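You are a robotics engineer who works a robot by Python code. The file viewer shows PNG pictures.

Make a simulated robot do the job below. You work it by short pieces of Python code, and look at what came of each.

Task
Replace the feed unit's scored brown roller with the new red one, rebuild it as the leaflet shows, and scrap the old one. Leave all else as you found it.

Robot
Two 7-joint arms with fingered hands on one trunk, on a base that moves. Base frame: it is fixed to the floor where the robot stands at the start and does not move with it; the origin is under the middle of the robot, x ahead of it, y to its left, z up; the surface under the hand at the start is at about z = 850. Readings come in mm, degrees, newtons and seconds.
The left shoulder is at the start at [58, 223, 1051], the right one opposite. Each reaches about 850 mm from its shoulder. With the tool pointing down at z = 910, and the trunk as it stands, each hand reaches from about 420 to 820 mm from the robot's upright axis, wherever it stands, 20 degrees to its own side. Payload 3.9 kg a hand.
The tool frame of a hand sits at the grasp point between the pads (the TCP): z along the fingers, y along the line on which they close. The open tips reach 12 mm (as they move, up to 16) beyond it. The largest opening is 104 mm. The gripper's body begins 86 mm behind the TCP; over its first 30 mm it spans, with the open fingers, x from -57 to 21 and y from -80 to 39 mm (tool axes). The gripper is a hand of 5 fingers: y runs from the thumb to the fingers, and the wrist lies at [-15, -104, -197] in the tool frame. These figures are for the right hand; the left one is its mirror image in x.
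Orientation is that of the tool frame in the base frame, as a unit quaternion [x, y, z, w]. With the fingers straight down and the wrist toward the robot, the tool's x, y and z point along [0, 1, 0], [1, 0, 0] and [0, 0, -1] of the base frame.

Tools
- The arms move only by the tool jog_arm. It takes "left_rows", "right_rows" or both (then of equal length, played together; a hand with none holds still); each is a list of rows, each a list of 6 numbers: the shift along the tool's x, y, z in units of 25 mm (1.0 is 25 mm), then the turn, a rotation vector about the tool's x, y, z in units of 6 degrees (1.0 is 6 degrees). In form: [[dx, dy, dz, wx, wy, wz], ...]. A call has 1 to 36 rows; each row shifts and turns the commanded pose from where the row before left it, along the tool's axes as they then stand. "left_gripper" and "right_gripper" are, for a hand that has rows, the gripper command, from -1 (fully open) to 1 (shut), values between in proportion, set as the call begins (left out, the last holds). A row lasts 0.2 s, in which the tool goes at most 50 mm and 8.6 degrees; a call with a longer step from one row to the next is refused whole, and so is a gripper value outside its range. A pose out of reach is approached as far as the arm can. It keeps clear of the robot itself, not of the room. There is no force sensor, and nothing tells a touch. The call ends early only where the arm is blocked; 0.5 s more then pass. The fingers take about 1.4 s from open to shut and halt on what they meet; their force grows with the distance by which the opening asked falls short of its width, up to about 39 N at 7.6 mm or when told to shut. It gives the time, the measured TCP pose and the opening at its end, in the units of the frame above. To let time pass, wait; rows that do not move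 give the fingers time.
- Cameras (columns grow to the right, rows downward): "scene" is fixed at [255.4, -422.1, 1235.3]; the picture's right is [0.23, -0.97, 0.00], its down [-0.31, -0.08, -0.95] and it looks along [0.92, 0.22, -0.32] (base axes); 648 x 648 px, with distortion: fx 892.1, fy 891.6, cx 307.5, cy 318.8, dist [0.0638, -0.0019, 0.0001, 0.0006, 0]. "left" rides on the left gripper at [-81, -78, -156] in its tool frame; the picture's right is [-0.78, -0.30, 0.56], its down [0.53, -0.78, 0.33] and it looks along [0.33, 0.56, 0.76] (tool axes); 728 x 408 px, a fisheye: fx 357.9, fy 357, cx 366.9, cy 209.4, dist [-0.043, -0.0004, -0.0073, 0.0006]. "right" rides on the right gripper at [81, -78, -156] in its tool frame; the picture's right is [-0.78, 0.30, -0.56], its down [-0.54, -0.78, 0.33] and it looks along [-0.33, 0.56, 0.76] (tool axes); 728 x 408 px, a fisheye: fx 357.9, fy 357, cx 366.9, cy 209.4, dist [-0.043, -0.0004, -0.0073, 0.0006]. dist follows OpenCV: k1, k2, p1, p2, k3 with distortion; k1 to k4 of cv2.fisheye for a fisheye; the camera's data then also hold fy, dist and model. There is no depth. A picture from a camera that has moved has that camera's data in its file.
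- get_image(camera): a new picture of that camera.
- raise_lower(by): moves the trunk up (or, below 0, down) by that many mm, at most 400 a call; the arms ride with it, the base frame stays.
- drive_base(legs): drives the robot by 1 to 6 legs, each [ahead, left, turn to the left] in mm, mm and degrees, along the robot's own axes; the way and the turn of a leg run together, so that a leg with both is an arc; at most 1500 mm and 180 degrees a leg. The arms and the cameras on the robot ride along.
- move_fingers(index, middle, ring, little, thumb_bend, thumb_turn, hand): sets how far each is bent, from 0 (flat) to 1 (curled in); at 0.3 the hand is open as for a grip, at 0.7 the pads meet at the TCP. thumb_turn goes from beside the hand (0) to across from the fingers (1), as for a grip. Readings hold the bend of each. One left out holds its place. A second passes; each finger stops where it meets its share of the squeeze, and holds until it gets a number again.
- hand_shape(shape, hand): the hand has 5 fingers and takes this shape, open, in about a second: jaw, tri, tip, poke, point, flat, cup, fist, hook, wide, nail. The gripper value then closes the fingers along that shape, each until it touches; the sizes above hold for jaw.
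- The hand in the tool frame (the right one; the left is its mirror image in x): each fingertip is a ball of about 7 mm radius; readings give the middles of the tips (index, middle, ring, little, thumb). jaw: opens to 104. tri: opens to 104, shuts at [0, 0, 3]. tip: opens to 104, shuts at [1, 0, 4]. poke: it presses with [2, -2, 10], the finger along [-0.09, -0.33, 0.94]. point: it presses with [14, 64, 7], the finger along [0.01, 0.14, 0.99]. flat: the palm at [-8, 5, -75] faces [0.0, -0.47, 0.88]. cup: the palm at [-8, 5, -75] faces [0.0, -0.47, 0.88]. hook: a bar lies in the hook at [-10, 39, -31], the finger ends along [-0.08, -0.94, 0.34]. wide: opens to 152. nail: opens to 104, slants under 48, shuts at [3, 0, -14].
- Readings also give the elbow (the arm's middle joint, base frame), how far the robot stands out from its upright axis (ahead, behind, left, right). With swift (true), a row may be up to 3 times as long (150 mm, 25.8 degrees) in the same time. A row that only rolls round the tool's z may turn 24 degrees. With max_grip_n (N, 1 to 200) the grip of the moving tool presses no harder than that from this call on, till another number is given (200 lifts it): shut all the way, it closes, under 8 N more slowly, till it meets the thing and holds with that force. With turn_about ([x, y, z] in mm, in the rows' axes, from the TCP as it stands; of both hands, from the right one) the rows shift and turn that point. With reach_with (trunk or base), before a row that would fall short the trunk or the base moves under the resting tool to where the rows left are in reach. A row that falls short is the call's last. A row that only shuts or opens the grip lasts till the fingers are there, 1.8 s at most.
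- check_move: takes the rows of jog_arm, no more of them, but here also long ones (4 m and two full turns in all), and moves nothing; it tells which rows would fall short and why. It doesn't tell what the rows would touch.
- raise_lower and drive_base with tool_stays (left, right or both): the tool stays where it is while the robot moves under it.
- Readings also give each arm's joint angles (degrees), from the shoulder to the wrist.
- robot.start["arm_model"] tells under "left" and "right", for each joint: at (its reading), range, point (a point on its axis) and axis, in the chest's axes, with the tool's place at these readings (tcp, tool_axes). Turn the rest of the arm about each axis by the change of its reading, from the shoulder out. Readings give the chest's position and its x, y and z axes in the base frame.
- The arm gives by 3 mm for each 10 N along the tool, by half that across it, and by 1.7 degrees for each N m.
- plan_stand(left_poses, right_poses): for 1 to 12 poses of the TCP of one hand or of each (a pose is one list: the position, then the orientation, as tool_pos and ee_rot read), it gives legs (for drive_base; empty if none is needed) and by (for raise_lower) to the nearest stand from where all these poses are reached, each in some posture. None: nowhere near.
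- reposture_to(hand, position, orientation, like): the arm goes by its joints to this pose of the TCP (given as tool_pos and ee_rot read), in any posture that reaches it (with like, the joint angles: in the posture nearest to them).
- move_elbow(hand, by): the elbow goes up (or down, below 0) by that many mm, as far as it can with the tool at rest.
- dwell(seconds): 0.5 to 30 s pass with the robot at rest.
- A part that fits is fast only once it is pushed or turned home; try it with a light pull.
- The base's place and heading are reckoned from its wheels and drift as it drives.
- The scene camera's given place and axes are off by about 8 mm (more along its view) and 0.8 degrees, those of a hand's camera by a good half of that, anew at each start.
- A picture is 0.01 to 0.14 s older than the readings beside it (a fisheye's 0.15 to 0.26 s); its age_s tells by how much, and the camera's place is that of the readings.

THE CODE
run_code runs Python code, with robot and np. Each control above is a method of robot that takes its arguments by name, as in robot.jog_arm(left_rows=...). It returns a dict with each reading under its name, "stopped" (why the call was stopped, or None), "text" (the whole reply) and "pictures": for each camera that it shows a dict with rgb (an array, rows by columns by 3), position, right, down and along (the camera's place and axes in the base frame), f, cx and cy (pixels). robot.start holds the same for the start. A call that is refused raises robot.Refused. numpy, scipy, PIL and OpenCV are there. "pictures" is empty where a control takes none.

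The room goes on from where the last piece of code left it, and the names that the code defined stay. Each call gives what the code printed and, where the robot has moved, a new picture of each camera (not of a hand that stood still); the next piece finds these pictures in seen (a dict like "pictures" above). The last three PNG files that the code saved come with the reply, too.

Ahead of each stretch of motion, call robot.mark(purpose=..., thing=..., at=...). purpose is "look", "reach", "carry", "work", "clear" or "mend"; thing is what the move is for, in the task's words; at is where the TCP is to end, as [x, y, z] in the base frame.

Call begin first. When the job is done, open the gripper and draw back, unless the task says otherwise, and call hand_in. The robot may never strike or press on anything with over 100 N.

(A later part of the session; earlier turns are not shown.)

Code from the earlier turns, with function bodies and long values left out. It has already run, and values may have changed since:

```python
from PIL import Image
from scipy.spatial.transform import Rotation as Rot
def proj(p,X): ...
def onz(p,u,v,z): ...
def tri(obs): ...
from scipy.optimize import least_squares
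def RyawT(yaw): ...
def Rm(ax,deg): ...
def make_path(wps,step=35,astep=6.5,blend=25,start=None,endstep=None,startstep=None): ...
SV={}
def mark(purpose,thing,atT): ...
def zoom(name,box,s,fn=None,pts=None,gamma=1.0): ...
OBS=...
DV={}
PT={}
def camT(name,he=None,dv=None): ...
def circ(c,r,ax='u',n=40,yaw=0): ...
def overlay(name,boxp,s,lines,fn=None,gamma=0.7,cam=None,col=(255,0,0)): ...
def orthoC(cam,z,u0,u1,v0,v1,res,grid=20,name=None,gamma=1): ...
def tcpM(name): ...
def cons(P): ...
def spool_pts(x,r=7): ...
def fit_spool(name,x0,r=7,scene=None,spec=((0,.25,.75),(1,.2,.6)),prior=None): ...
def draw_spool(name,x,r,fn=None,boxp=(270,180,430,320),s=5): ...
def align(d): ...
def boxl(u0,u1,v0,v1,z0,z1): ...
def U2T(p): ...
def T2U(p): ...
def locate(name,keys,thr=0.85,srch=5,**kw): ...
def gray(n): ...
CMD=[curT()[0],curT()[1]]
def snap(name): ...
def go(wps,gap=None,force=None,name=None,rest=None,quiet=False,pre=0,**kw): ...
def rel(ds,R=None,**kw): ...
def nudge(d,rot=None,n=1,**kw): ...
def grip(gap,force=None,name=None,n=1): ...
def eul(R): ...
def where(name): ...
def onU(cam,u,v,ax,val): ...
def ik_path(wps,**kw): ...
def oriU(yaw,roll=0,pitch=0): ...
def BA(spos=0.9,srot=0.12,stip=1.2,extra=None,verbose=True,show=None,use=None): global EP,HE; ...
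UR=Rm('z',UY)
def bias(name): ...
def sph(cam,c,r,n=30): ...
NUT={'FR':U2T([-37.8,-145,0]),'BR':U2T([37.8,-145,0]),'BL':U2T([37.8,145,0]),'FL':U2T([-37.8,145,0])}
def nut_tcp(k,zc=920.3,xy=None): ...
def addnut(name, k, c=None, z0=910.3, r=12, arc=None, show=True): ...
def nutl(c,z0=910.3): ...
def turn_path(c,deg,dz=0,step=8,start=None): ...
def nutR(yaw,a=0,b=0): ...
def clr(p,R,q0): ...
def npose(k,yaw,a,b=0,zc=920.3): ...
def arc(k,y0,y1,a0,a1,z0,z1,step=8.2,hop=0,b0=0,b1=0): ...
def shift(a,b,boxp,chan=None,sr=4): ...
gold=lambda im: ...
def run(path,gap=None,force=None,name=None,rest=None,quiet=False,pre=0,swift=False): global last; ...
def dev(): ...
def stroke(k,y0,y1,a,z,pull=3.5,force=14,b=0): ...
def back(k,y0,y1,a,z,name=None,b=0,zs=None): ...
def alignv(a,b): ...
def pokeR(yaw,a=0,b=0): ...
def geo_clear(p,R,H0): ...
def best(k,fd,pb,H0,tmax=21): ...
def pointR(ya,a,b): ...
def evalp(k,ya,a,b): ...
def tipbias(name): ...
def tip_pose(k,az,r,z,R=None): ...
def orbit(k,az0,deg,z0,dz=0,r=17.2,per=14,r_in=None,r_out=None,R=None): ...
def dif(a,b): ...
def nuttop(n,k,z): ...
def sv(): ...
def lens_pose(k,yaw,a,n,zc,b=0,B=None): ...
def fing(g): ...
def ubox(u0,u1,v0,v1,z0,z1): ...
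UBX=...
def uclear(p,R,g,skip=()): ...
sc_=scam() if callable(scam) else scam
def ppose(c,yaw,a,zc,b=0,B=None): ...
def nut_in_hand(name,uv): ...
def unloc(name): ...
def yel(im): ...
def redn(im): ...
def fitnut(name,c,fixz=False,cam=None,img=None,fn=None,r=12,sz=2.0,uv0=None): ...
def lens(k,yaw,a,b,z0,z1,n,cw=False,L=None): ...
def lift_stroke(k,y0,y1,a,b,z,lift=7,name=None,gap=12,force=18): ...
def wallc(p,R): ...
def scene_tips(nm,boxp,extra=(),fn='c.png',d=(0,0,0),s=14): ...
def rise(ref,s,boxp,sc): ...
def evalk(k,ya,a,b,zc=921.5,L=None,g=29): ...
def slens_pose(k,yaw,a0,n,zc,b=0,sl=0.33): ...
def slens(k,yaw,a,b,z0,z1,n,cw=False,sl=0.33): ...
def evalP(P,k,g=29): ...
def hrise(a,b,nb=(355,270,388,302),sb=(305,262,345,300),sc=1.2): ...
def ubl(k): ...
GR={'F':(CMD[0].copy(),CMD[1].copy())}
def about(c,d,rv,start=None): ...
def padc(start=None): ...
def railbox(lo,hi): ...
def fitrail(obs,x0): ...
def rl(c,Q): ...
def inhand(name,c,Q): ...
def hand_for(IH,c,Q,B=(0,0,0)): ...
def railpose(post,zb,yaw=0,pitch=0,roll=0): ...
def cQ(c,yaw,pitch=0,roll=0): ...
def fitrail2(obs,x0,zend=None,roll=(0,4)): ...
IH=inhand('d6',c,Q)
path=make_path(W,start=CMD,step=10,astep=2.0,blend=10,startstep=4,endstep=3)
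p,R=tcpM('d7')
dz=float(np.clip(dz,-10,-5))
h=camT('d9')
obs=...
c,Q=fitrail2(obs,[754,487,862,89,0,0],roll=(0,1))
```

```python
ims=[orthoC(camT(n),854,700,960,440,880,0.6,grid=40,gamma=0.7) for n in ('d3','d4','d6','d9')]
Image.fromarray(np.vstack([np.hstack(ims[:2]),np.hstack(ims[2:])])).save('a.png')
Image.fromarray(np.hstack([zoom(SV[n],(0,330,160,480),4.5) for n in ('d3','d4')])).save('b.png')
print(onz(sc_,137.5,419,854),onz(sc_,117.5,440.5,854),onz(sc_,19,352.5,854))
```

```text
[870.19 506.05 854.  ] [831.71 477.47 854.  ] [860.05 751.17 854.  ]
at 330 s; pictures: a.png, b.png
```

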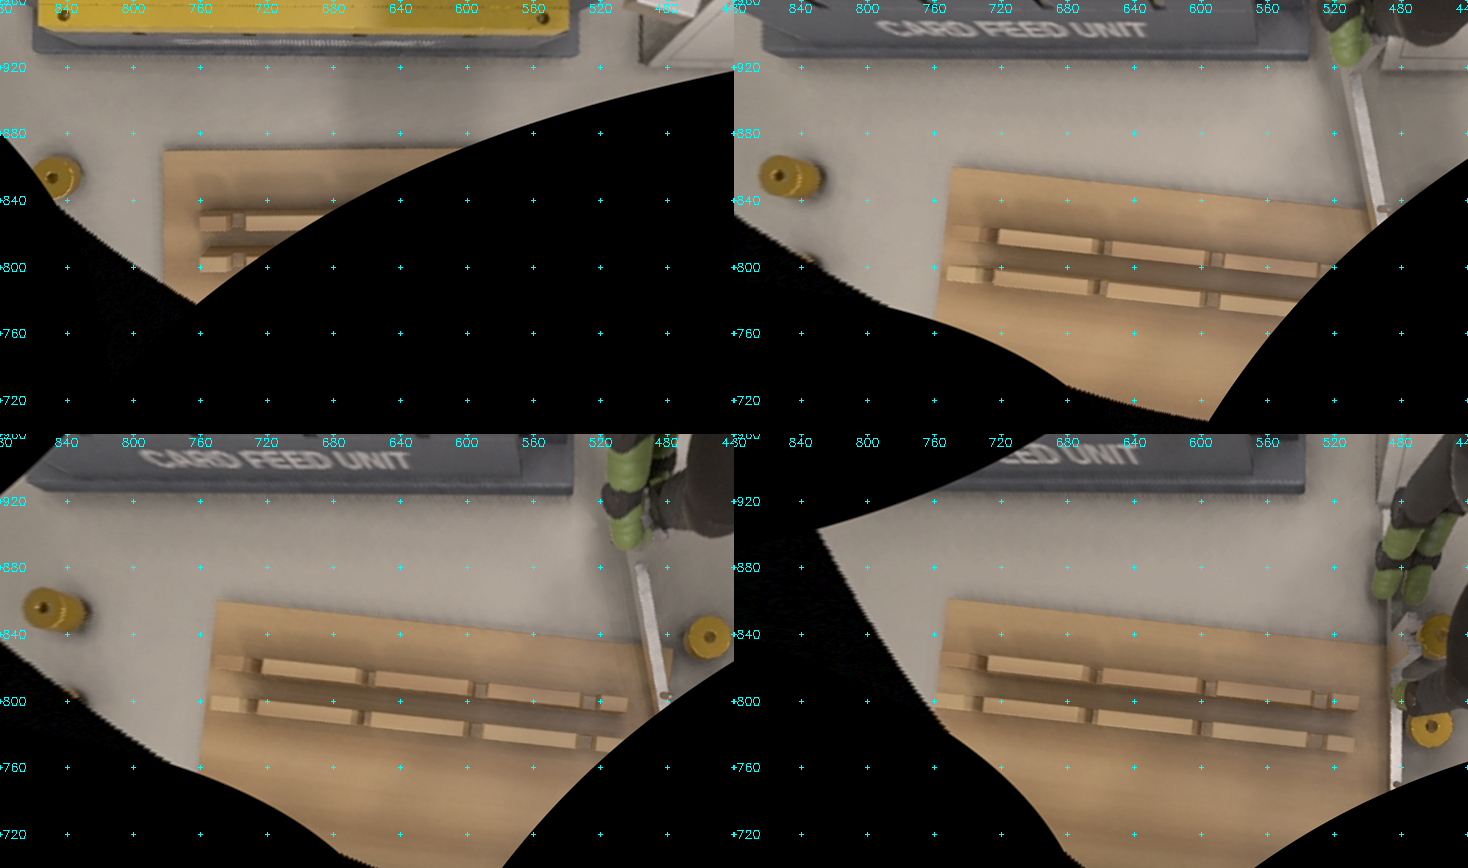

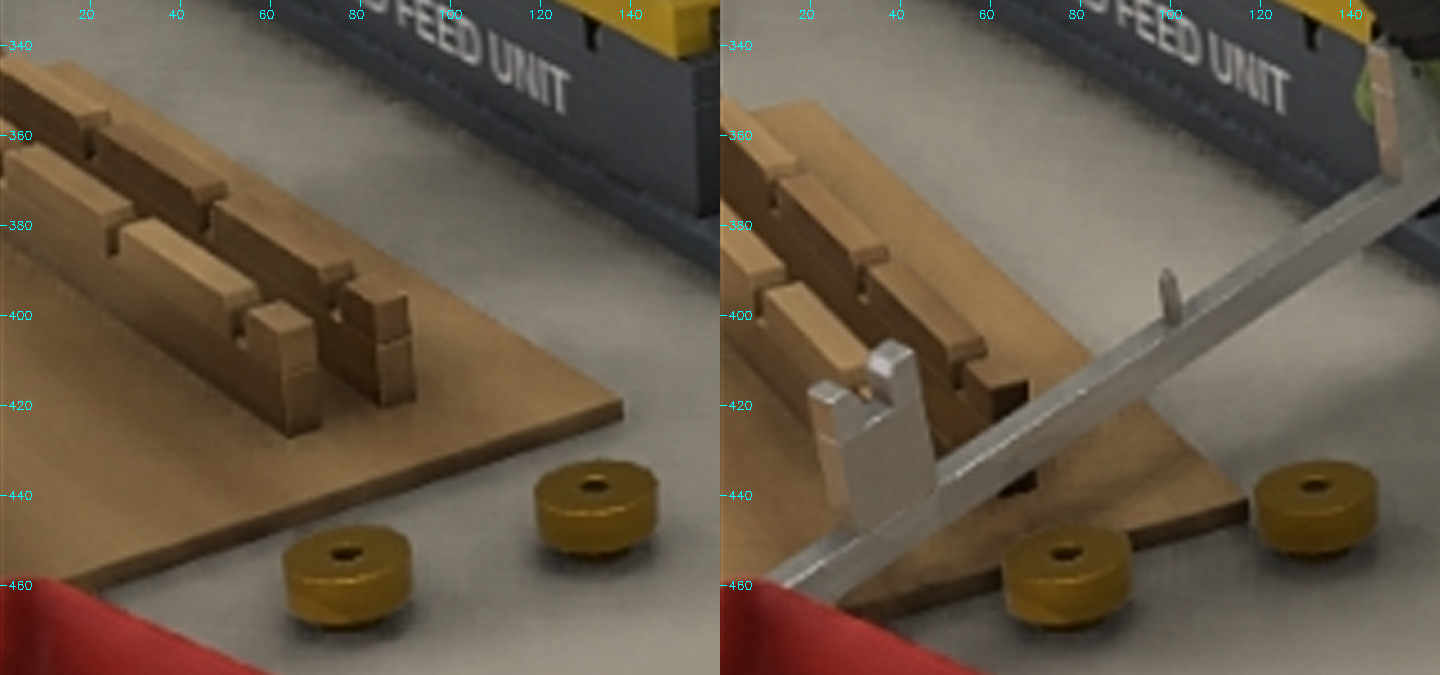

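```python
RAILF=(c.copy(),Q.copy())
for k in ('rackBL','rackBR'): OBS.pop(k,None); PT.pop(k,None)
KU=['gholeL','gholeR','gBL','gFL','gBR','gFR','baseFL','baseFR']
for k in ('postFR','postFL','frail','pinF','nutFR','nutFL','nutBR','nutBL','blkFR','blkFL'): UBX.pop(k,None)
UBX['fwall']=ubox(-41.5,-34.6,-155,155,850,900.7); UBX['front']=ubox(-66,-56,-124.7,124.7,850,900.7)
for a_,su in (('F',-1),('B',1)):
    for b_,sv_ in (('L',1),('R',-1)): UBX['stud'+a_+b_]=ubox(su*37.8-2.5,su*37.8+2.5,sv_*145-2.5,sv_*145+2.5,900,922.4)
NUT['guard']=U2T([-56.4,0,0]); BN=np.array([1.2,-0.2,2.4])
pG,RG_=npose('guard',0,0,-4,910.2)
path=make_path([(CMD[0]+[0,0,42],None),(np.array([900,640,955.]),nutR(0,2,0)),(pG+[0,0,30],RG_),(pG+[0,0,13],RG_)],start=CMD,step=36,astep=8,blend=20,startstep=8,endstep=4)
w=ik_path(path); cl=[uclear(p+BN,R,40)[:2] for p,R in path]; print(cl[-5:]); assert w[0]>14 and min(c_[0] for c_ in cl)>1
mark('reach','yellow guard',pG)
run(path[:3],quiet=True); run(path[3:],gap=27,name='e0')
locate('e0',KU); p,R=where('e0'); print('pad centre',p+R@[0,0.6,5.6],NUT['guard'])
overlay('e0',(20,40,460,400),2.8,ubl('guard'),'b.png'); scene_tips('e0',(65,255,165,335),ubl('guard'),s=10)
```

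```text
11 rows; leaflet 59 wall 119 ikerr 0.0 end q [ 56.  65. -60.  97.  35. -85.  84.] elbow [ 759.  386. 1120.]
[(np.float64(28.0), 'guard'), (np.float64(26.7), 'guard'), (np.float64(24.3), 'guard'), (np.float64(15.7), 'guard'), (np.float64(11.2), 'guard')]
t 332.9 TCP [935.01 697.63 927.4 ] yaw/roll/pitch [-0.18  0.08 -3.79] gap 25.1 stopped None
  q [51.0, 64.8, -52.0, 98.2, 33.8, -86.9, 82.3] elbow [ 754.57  385.81 1109.1 ] chest [ 243.82  548.68 1200.8 ]
  tips [[7.9, 20.1, 3.1], [-9.6, 20.8, 4.4], [-25.3, -7.6, -54.8], [-36.1, -8.3, -62.3], [-0.5, -21.0, 3.1]] [0.6, 0.6, 0.95, 0.96, 0.61, 1.0]
  read-cmd [-2.6   0.18  1.06] [0.1  0.21 0.28]
{'gholeL': 0.95, 'gholeR': 0.85, 'gBL': 0.86, 'gFL': 0.98, 'gBR': 0.5, 'gFR': 0.76, 'baseFL': 0.98, 'baseFR': 0.98}
e0 dv [ 2.28 -0.65  1.98  0.04  0.23  0.06] TCP(model) [936.78 697.16 928.99] off [ 1.76 -0.47  1.59] {'gholeL': (-0.1, 0.1), 'baseFL': (-0.3, 1.5), 'gFL': (0.5, -0.7), 'gBL': (0.0, -0.2), 'baseFR': (-0.1, 0.1)}
e0 true [936.78 697.16 928.99] [-0.12  0.12 -3.57] true-cmd [-0.84 -0.29  2.64] [0.13 0.43 0.33]
pad centre [937.72 697.17 923.43] [939.8  697.24   0.  ]
at 333 s; pictures: scene, right, b.png, c.png
```

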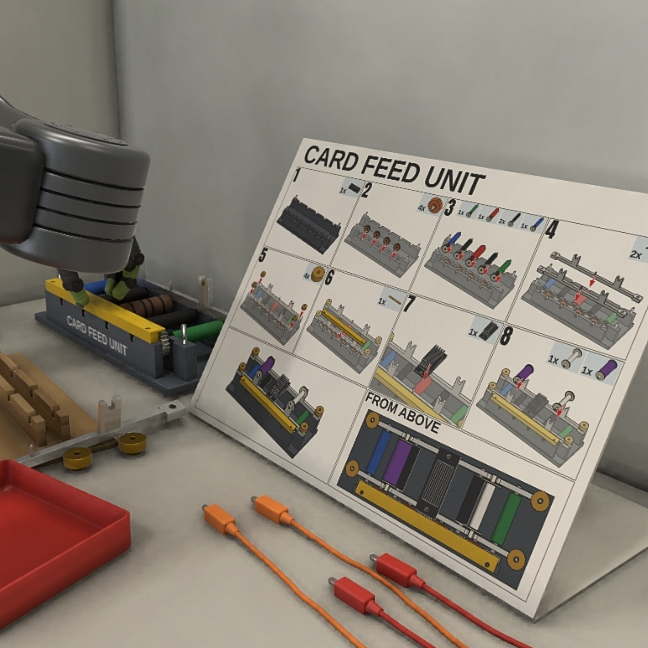

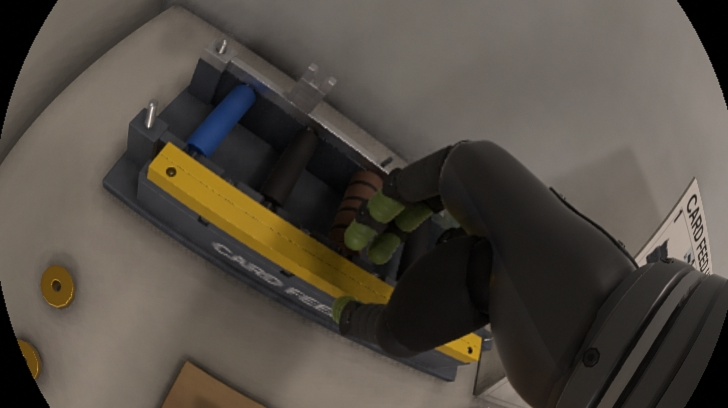

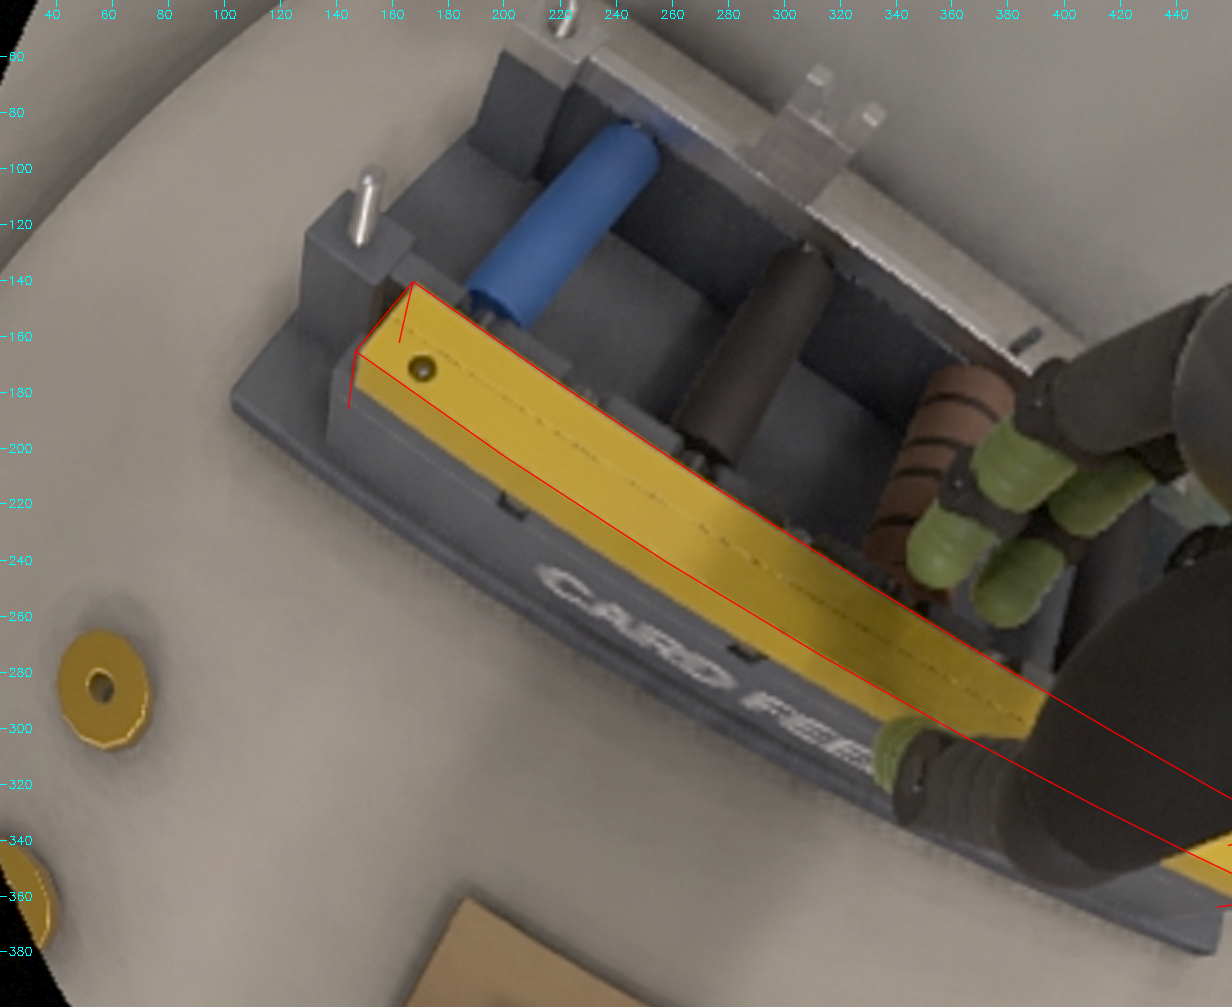

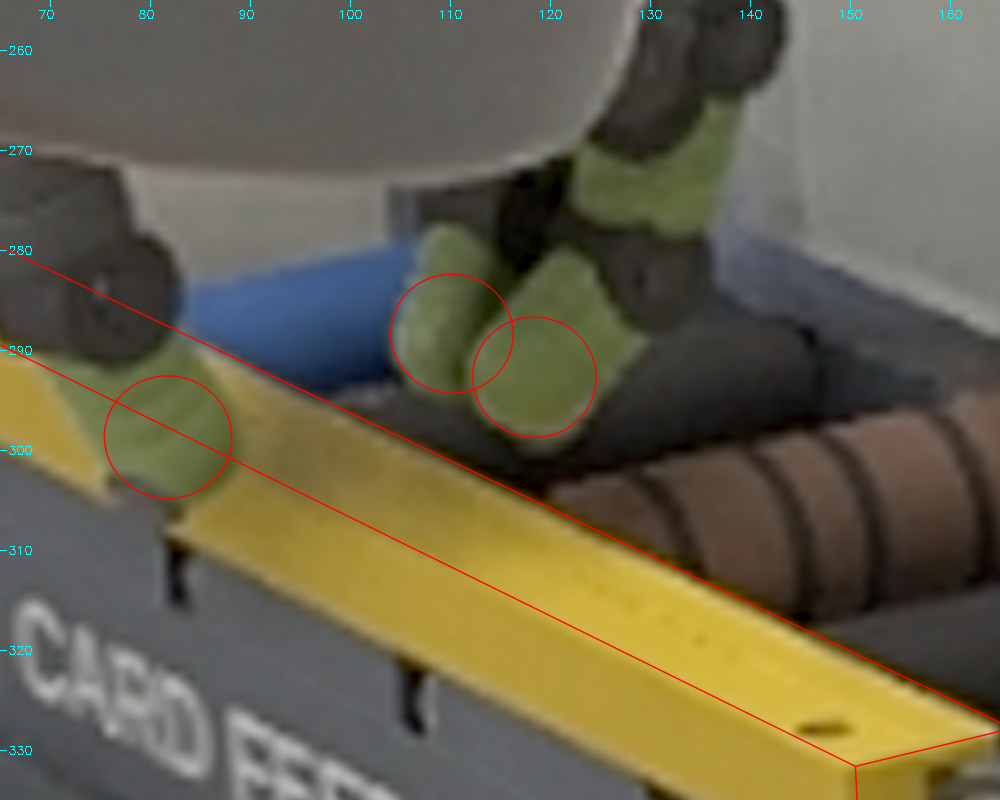

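```python
rel([[2.0,0,-3],[2.0,0,-12.4]],step=7,endstep=2.5,quiet=True); SV['e1a']=sv()
grip(13,force=15,n=4,name='e1'); GR['guard']=(CMD[0].copy(),CMD[1].copy())
mark('carry','yellow guard',[875,628,866])
rel([[0,0,7]],step=4,name='e2')
Image.fromarray(np.vstack([zoom(SV[n],(35,270,185,350),7) for n in ('e1a','e1','e2')])).save('c.png')
Image.fromarray(np.hstack([zoom(n,(290,210,410,340),6,gamma=0.7) for n in ('e1','e2')])).save('b.png')
```

```text
t 335.8 TCP [939.54 696.04 916.4 ] yaw/roll/pitch [-0.18  0.08 -3.79] gap 17.0 stopped None
  q [51.0, 64.8, -54.0, 96.9, 33.5, -84.7, 83.2] elbow [ 756.81  384.69 1109.6 ] chest [ 243.77  548.76 1200.8 ]
  tips [[8.8, 14.7, 3.6], [-9.6, 14.7, 3.1], [-25.1, -6.2, -64.2], [-36.5, -7.3, -68.8], [0.3, -14.1, 2.4]] [0.65, 0.65, 1.0, 1.0, 0.64, 1.0]
  read-cmd [-0.07 -1.42  2.46] [0.1  0.21 0.28]
t 337.1 TCP [940.31 697.91 921.6 ] yaw/roll/pitch [-0.18  0.08 -3.79] gap 16.8 stopped None
  q [51.5, 64.7, -53.7, 97.0, 33.8, -85.4, 82.6] elbow [ 756.32  389.59 1108.2 ] chest [ 243.6   548.65 1200.8 ]
  tips [[9.4, 14.0, 3.7], [-9.6, 14.7, 3.1], [-24.9, -3.5, -66.3], [-37.0, -5.4, -71.2], [-0.1, -15.0, 1.6]] [0.65, 0.65, 1.0, 1.0, 0.64, 1.0]
  read-cmd [0.69 0.46 0.66] [0.1  0.21 0.28]
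at 337 s; pictures: scene, right, c.png, b.png
```

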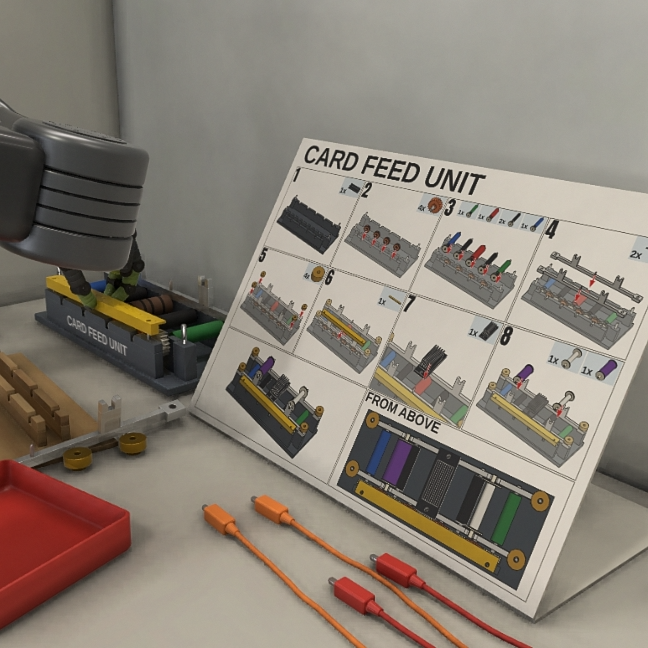

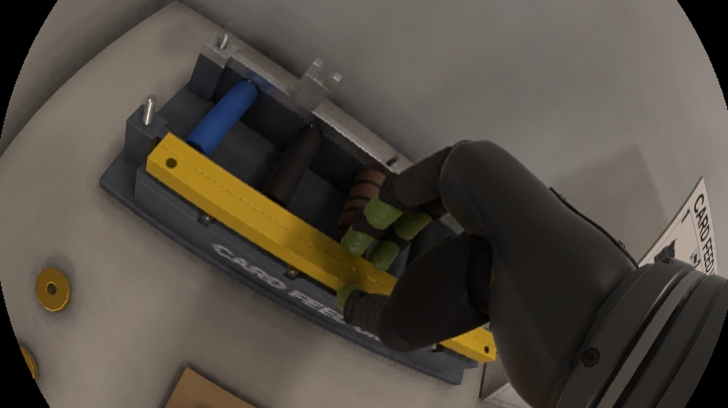

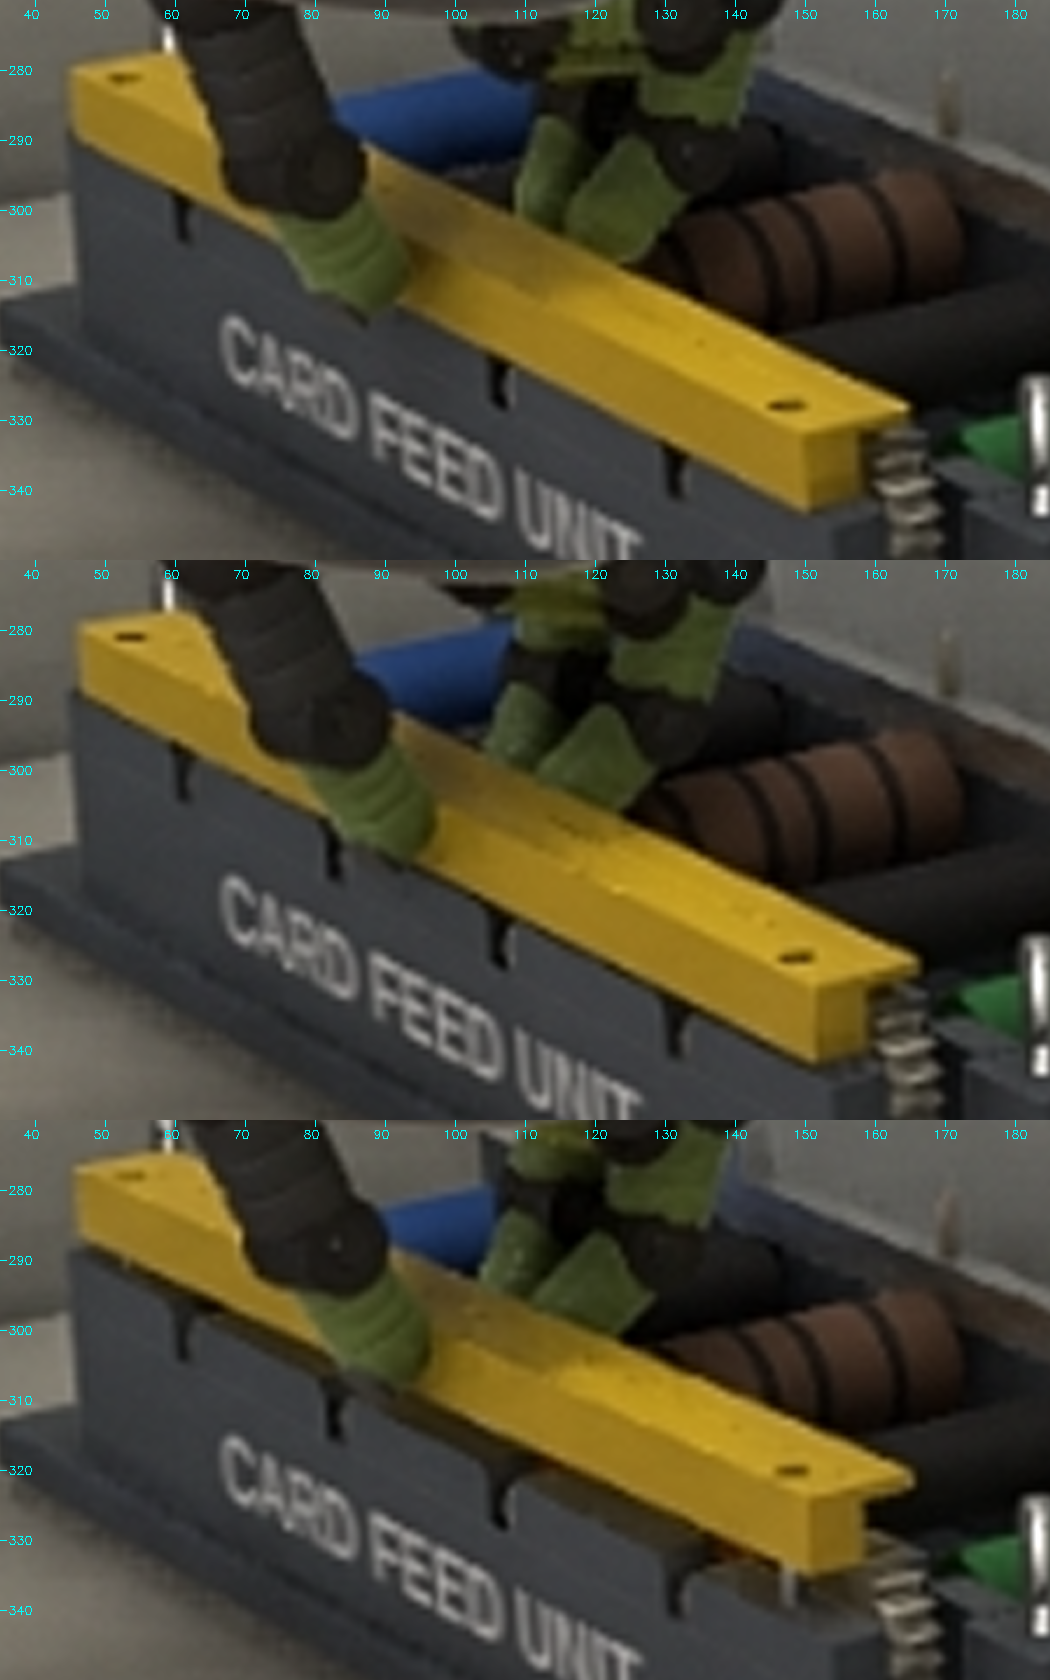

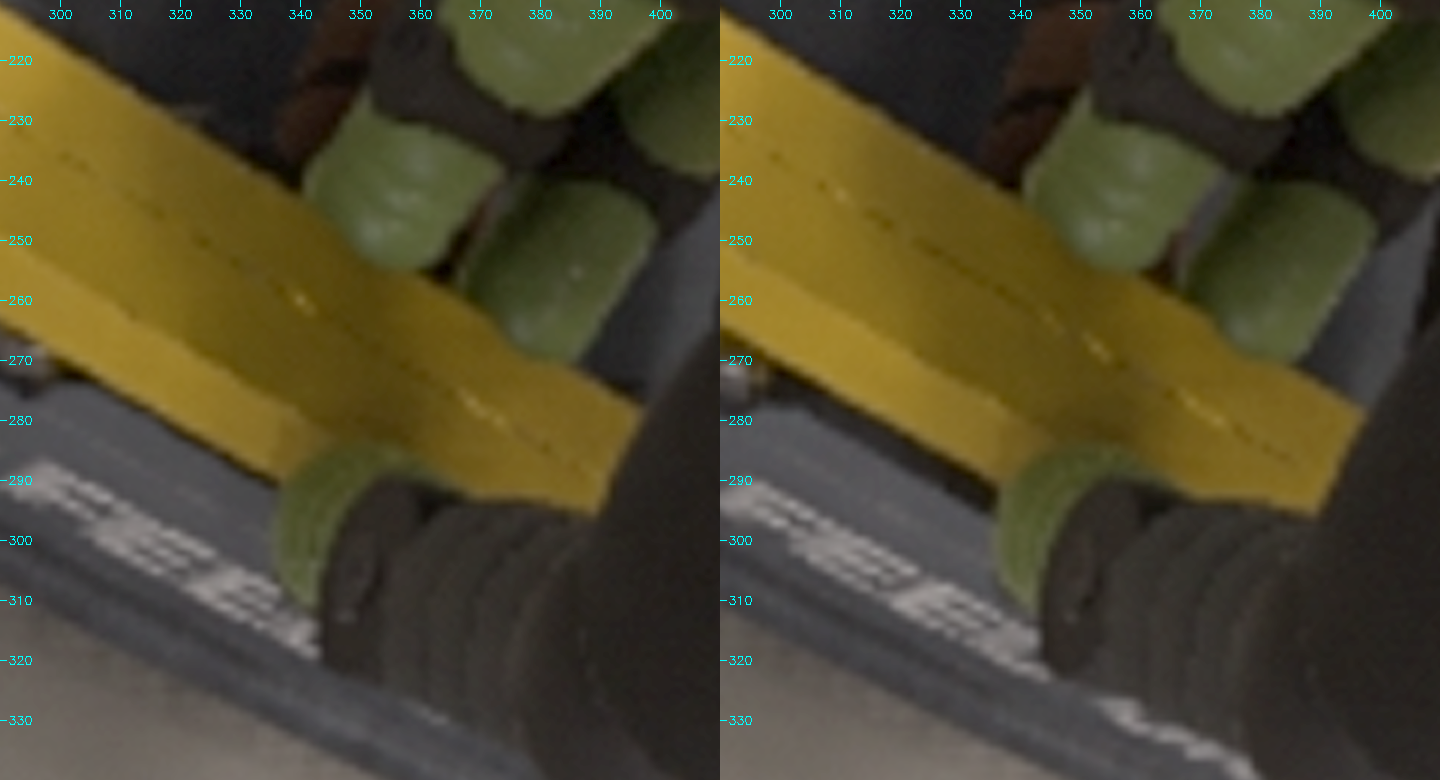

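```python
rel([[-1,0,17]],step=7,name='e3')
GUARD=railbox((-9.65,-124.7,-3),(9.65,124.7,0))+railbox((-9.65,-124.7,-12.8),(0.35,124.7,0))+[circ([-4.7,112.2,0],2.6,'z'),circ([-4.7,-112.2,0],2.6,'z')]
def gl(c,Q): return [L_@Q.T+c for L_ in GUARD]
locate('e3',['baseFL','baseFR']); p,R=where('e3')
c,Q=U2T([-56.4,0,913.5+24]),UR
overlay('e3',(100,100,520,400),2.8,gl(c,Q),'b.png'); overlay(SV['e3'],(35,240,185,350),8,gl(c,Q),'c.png',cam=sc_)
```

```text
t 338.7 TCP [937.75 695.64 939.5 ] yaw/roll/pitch [-0.28  0.08 -3.8 ] gap 16.4 stopped None
  q [52.8, 65.4, -52.6, 98.3, 34.9, -87.4, 81.7] elbow [ 759.85  386.45 1116.2 ] chest [ 244.07  546.41 1200.3 ]
  tips [[9.4, 14.0, 3.7], [-7.8, 14.6, 3.9], [-24.9, -3.5, -66.3], [-37.0, -5.4, -71.2], [-0.5, -13.9, 2.0]] [0.65, 0.64, 1.0, 1.0, 0.64, 1.0]
  read-cmd [-0.87 -1.81  1.56] [0.1  0.2  0.18]
{'baseFL': 0.99, 'baseFR': 0.99}
e3 dv [ 1.53  0.27 -1.85  0.01 -0.02  0.08] TCP(model) [939.43 696.05 937.66] off [ 1.69  0.41 -1.84] {'baseFL': (-0.0, 0.0), 'baseFR': (-0.0, -0.1)}
e3 true [939.43 696.05 937.66] [-0.2   0.09 -3.81] true-cmd [ 0.82 -1.4  -0.28] [0.11 0.19 0.26]
at 339 s; pictures: scene, right, b.png, c.png
```

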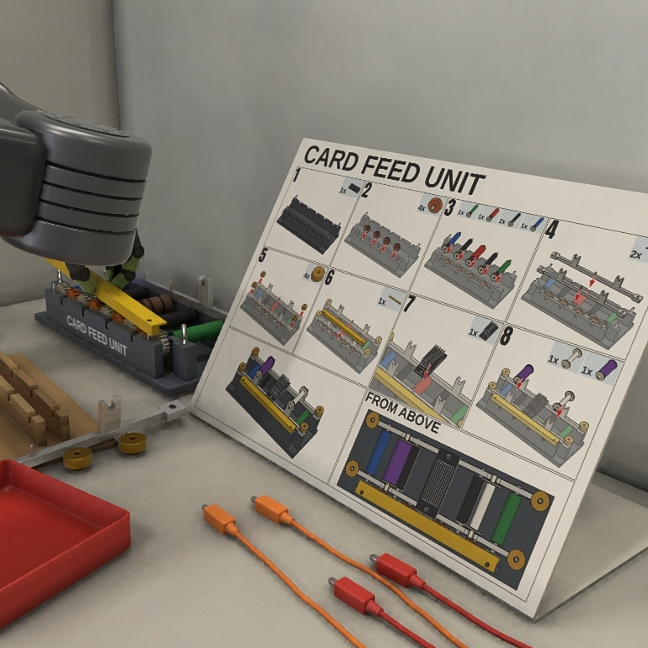

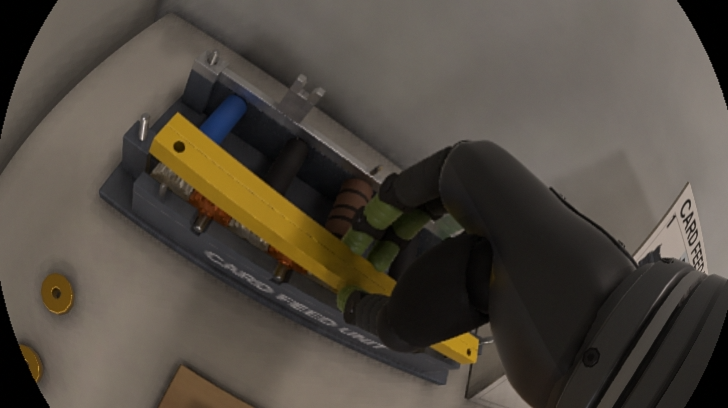

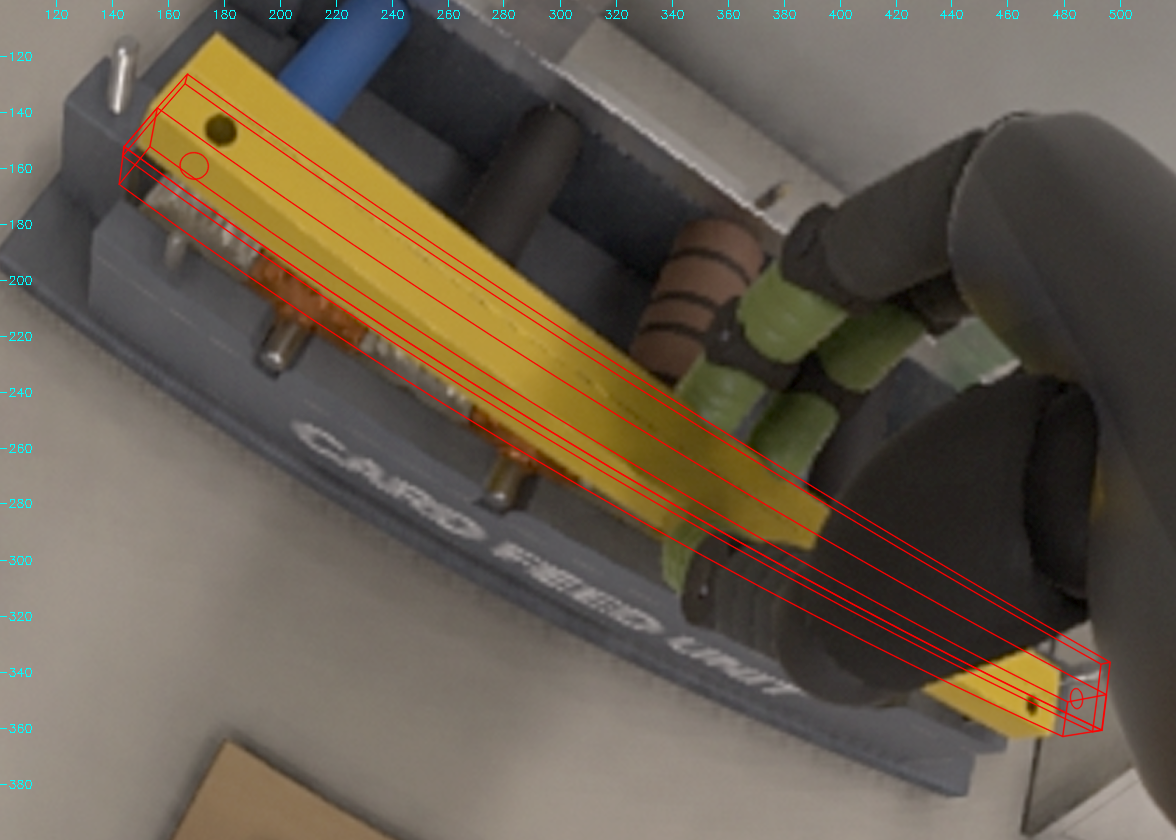

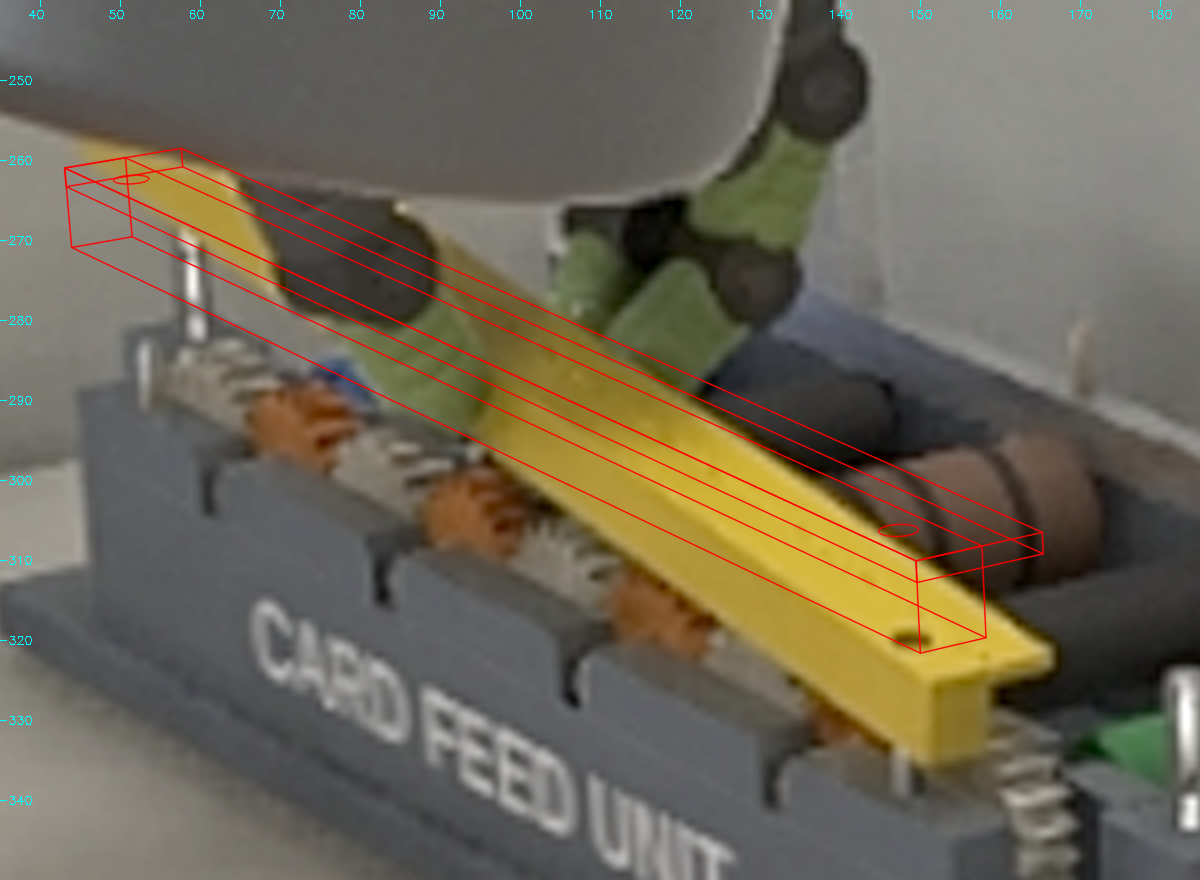

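```python
unloc('e3'); DV['e3']=np.array([1.8,0,0,0,0.1,0])
GK={'hL':[-4.7,112.2,0],'hR':[-4.7,-112.2,0],'BL':[9.65,124.7,0],'FL':[-9.65,124.7,0],'FR':[-9.65,-124.7,0],'BR':[9.65,-124.7,0],'FRb':[-9.65,-124.7,-12.8],'FLb':[-9.65,124.7,-12.8]}
def fitobj(K,obs,x0,roll=(0,6),extra=None):
    def f(x):
        Q=Rm('z',x[3])@Rm('x',x[4])@Rm('y',x[5]); r=[proj(cam,Q@K[k]+x[:3])[0]-uv for cam,k,uv in obs]+[[(x[5]-roll[0])/roll[1]]]
        if extra: r+=[np.atleast_1d(extra(x[:3],Q))]
        return np.concatenate(r)
    s=least_squares(f,x0,loss='soft_l1',f_scale=1); x=s.x; print('centre',x[:3].round(1),'ypr',x[3:].round(2),'res',f(x).round(1)); return x[:3],Rm('z',x[3])@Rm('x',x[4])@Rm('y',x[5])
h=camT('e3'); p,R=tcpM('e3')
c,Q=fitobj(GK,[(h,'hL',(178.5,146.3)),(h,'hR',(468.5,351.5)),(h,'BL',(177.3,111.5)),(h,'FL',(150.5,141)),(sc_,'hR',(148.7,319.9)),(sc_,'FR',(151.3,324.7)),(sc_,'BR',(166.5,321)),(sc_,'FRb',(151.8,335.5))],[940,697,937,0,7,0])
print('holes',Q@GK['hL']+c,Q@GK['hR']+c,'pin',U2T([-61.1,-112.2,0]),'in tool',R.T@(c-p))
```

```text
centre [939.7 694.4 938.1] ypr [-0.22  7.53 -2.72] res [-0.2  2.1 -0.4  0.6 -0.8 -0.1  1.2 -1.6  0.4 -0.6  0.1  0.2  0.6 -0.6 -0.2  0.2 -0.5]
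holes [935.48 805.7  952.6 ] [934.63 583.23 923.21] pin [934.22 585.08   0.  ] in tool [-1.22  0.39  1.25]
at 339 s; pictures: none, as the robot has not moved
```

```python
go([about(padc(),[0,0.6,8],[-4,0,0])],step=4,astep=1.5,name='e4')
zoom('e4',(100,100,520,400),2.8,'b.png',gamma=0.7); zoom(SV['e4'],(35,240,185,350),8,'c.png')
```

```text
t 340.2 TCP [939.55 696.9  945.6 ] yaw/roll/pitch [ 0.02 -3.97 -4.14] gap 16.2 stopped None
  q [55.5, 62.9, -53.6, 96.5, 33.7, -92.0, 78.4] elbow [ 761.57  400.94 1112.3 ] chest [ 244.68  547.81 1200.3 ]
  tips [[8.6, 14.0, 2.9], [-8.7, 13.8, 2.7], [-24.9, -3.5, -66.3], [-37.0, -5.4, -71.2], [-0.9, -14.8, 2.8]] [0.65, 0.65, 1.0, 1.0, 0.64, 1.0]
  read-cmd [ 0.94 -1.55 -0.33] [ 0.04 -0.12  0.19]
at 340 s; pictures: scene, right, b.png, c.png
```

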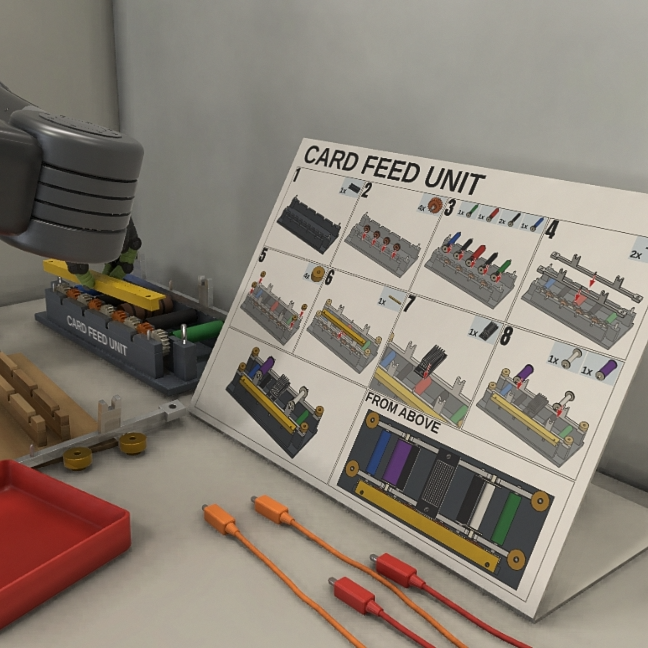

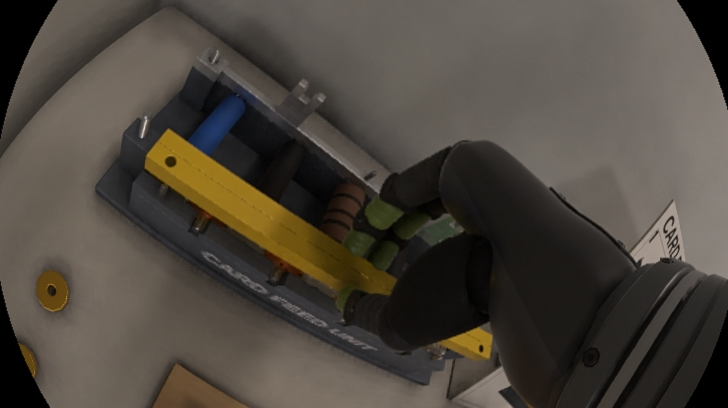

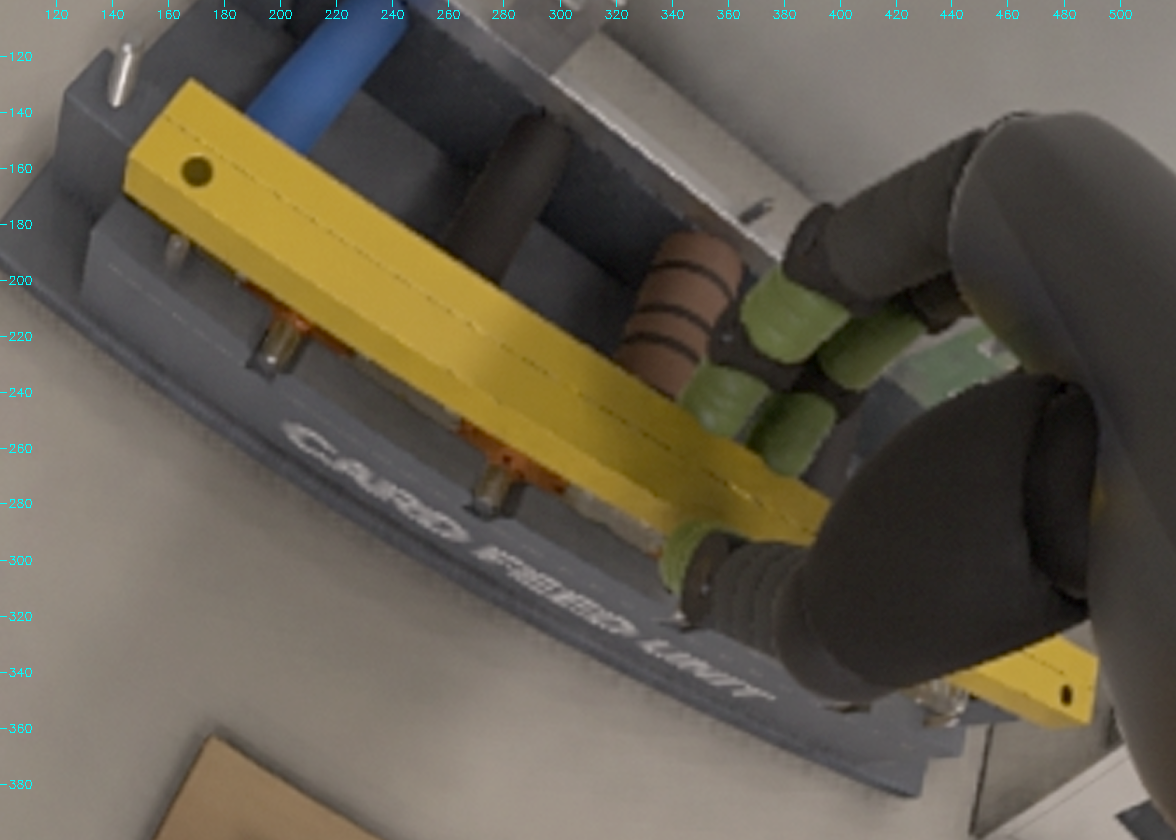

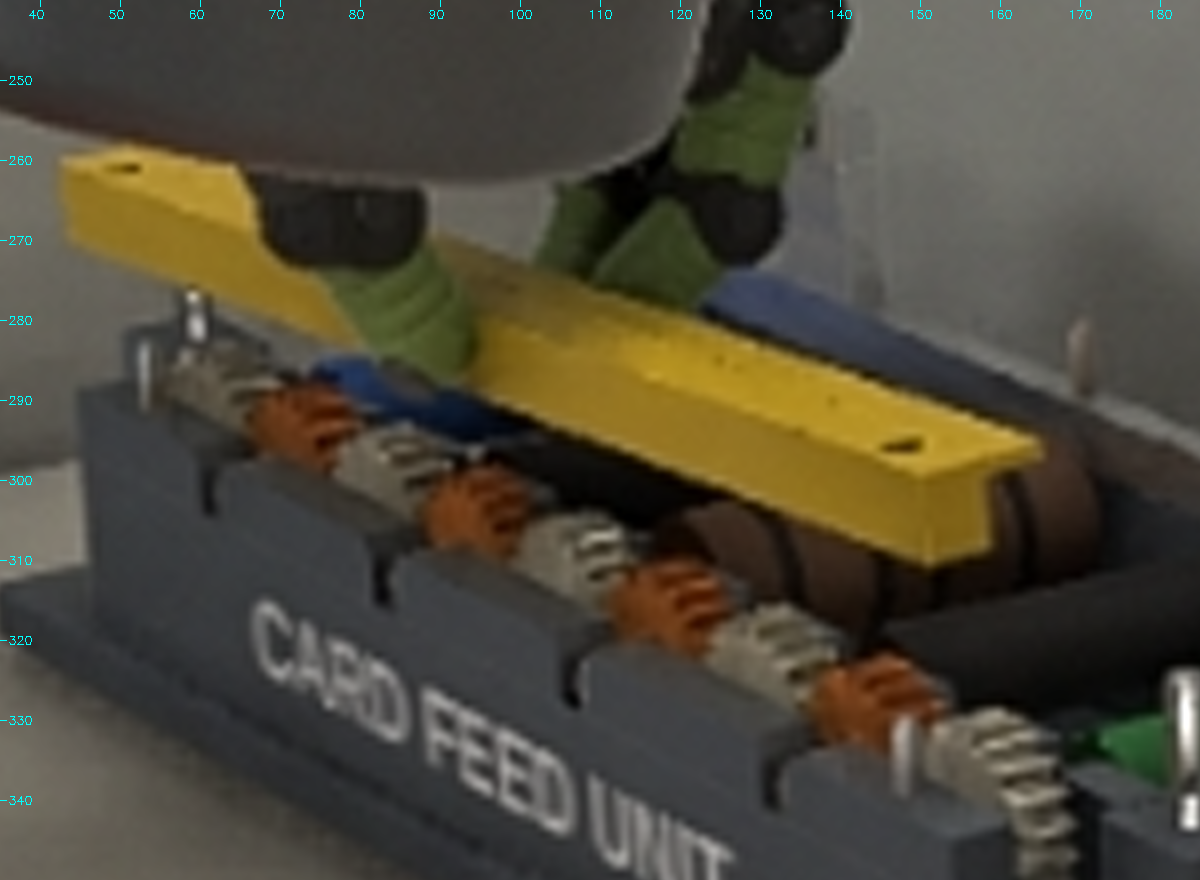

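```python
DV['e4']=np.array([1.0,0,0.8,0,0.1,0]); h=camT('e4'); p,R=tcpM('e4')
c,Q=fitobj(GK,[(h,'hL',(170.5,161)),(h,'hR',(480.7,347.7)),(h,'BL',(168,128)),(h,'FL',(145.8,155)),(sc_,'hR',(147.7,295.5)),(sc_,'hL',(50.3,260.8)),(sc_,'FR',(150.3,299.6)),(sc_,'BR',(165.3,295)),(sc_,'FRb',(151.2,310.5)),(sc_,'FL',(42.8,259.5))],[940,697,945,0,-3,0])
IG=inhand('e4',c,Q); print(IG[0],Rot.from_matrix(Q.T@R@RyawT(0).T).as_euler('zxy',degrees=True))
BG=np.array([0.8,-0.6,1.8])
W=[hand_for(IG,*cQ((915,680,948),-1),BG),hand_for(IG,*cQ((874,634,925),-3),BG),hand_for(IG,*cQ((876,630,870),-3),BG)]
path=make_path(W,start=CMD,step=20,astep=3,blend=16,startstep=5,endstep=4)
w=ik_path(path); UBX.pop('guard',None); print([uclear(p_+BG,R_,17)[:2] for p_,R_ in path[-5:]], uclear(path[-1][0]+BG-[0,0,7],path[-1][1],25)[:2])
for p_,R_ in path: print((p_+BG+R_@IG[0]).round(0),end=' ')
```

```text
centre [940.  696.3 944.7] ypr [ 0.02 -2.41 -0.52] res [ 0.2  0.6 -0.1  2.8 -0.2 -0.3 -0.6 -0.5  0.5  0.   0.8 -0.1  0.1 -0.8  0.9  0.1  0.2 -0.  -0.1  0.3 -0.1]
[-0.53 -0.37  1.54] [-0.17 -1.56 -3.51]
6 rows; leaflet 100 wall 129 ikerr 0.0 end q [ 40.  74. -57. 112.  31. -86.  99.] elbow [ 745.  331. 1122.]
[(np.float64(32.3), 'front'), (np.float64(22.2), 'front'), (np.float64(14.6), 'front'), (np.float64(10.5), 'front'), (np.float64(8.3), 'front')] (np.float64(3.2), 'front')
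[934. 693. 947.] [924. 686. 947.] [910. 674. 945.] [898. 661. 938.] [886. 647. 932.] [877. 636. 922.] [875. 633. 906.] [875. 631. 888.] [876. 630. 876.] [876. 630. 870.]
at 340 s; pictures: none, as the robot has not moved
```

```python
W[-1]=hand_for(IG,*cQ((876,630,868),-3),BG)
path=make_path(W,start=CMD,step=20,astep=3,blend=16,startstep=5,endstep=3)
run(path,name='e5'); locate('e5',['baseFL','baseFR']); p,R=where('e5'); Q=R@IG[1]; c=p+R@IG[0]; print(c)
overlay('e5',(100,100,520,400),2.8,gl(c,Q),'b.png'); overlay(SV['e5'],(0,300,185,440),6.5,gl(c,Q),'c.png',cam=sc_)
```

```text
t 342.7 TCP [876.34 629.51 867.8 ] yaw/roll/pitch [-2.69 -1.63 -3.42] gap 16.2 stopped None
  q [37.8, 74.0, -55.2, 112.6, 30.6, -85.2, 98.6] elbow [ 747.18  331.03 1121.6 ] chest [ 244.4  547.5 1200.3]
  tips [[8.6, 14.0, 2.9], [-8.7, 13.8, 2.7], [-24.9, -3.5, -66.3], [-37.0, -5.4, -71.2], [-0.9, -14.8, 2.8]] [0.66, 0.65, 1.0, 1.0, 0.64, 1.0]
  read-cmd [ 0.83 -1.65  0.05] [0.09 0.02 0.48]
{'baseFL': 0.99, 'baseFR': 0}
e5 dv [ 0.46  0.03  0.43  0.01 -0.01 -0.  ] TCP(model) [876.81 629.55 868.23] off [0.48 0.04 0.43] {'baseFL': (0.0, -0.0)}
e5 true [876.81 629.55 868.23] [-2.7  -1.62 -3.43] true-cmd [ 1.3  -1.61  0.48] [0.1  0.01 0.48]
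[876.51 628.99 866.68]
at 343 s; pictures: scene, right, b.png, c.png
```

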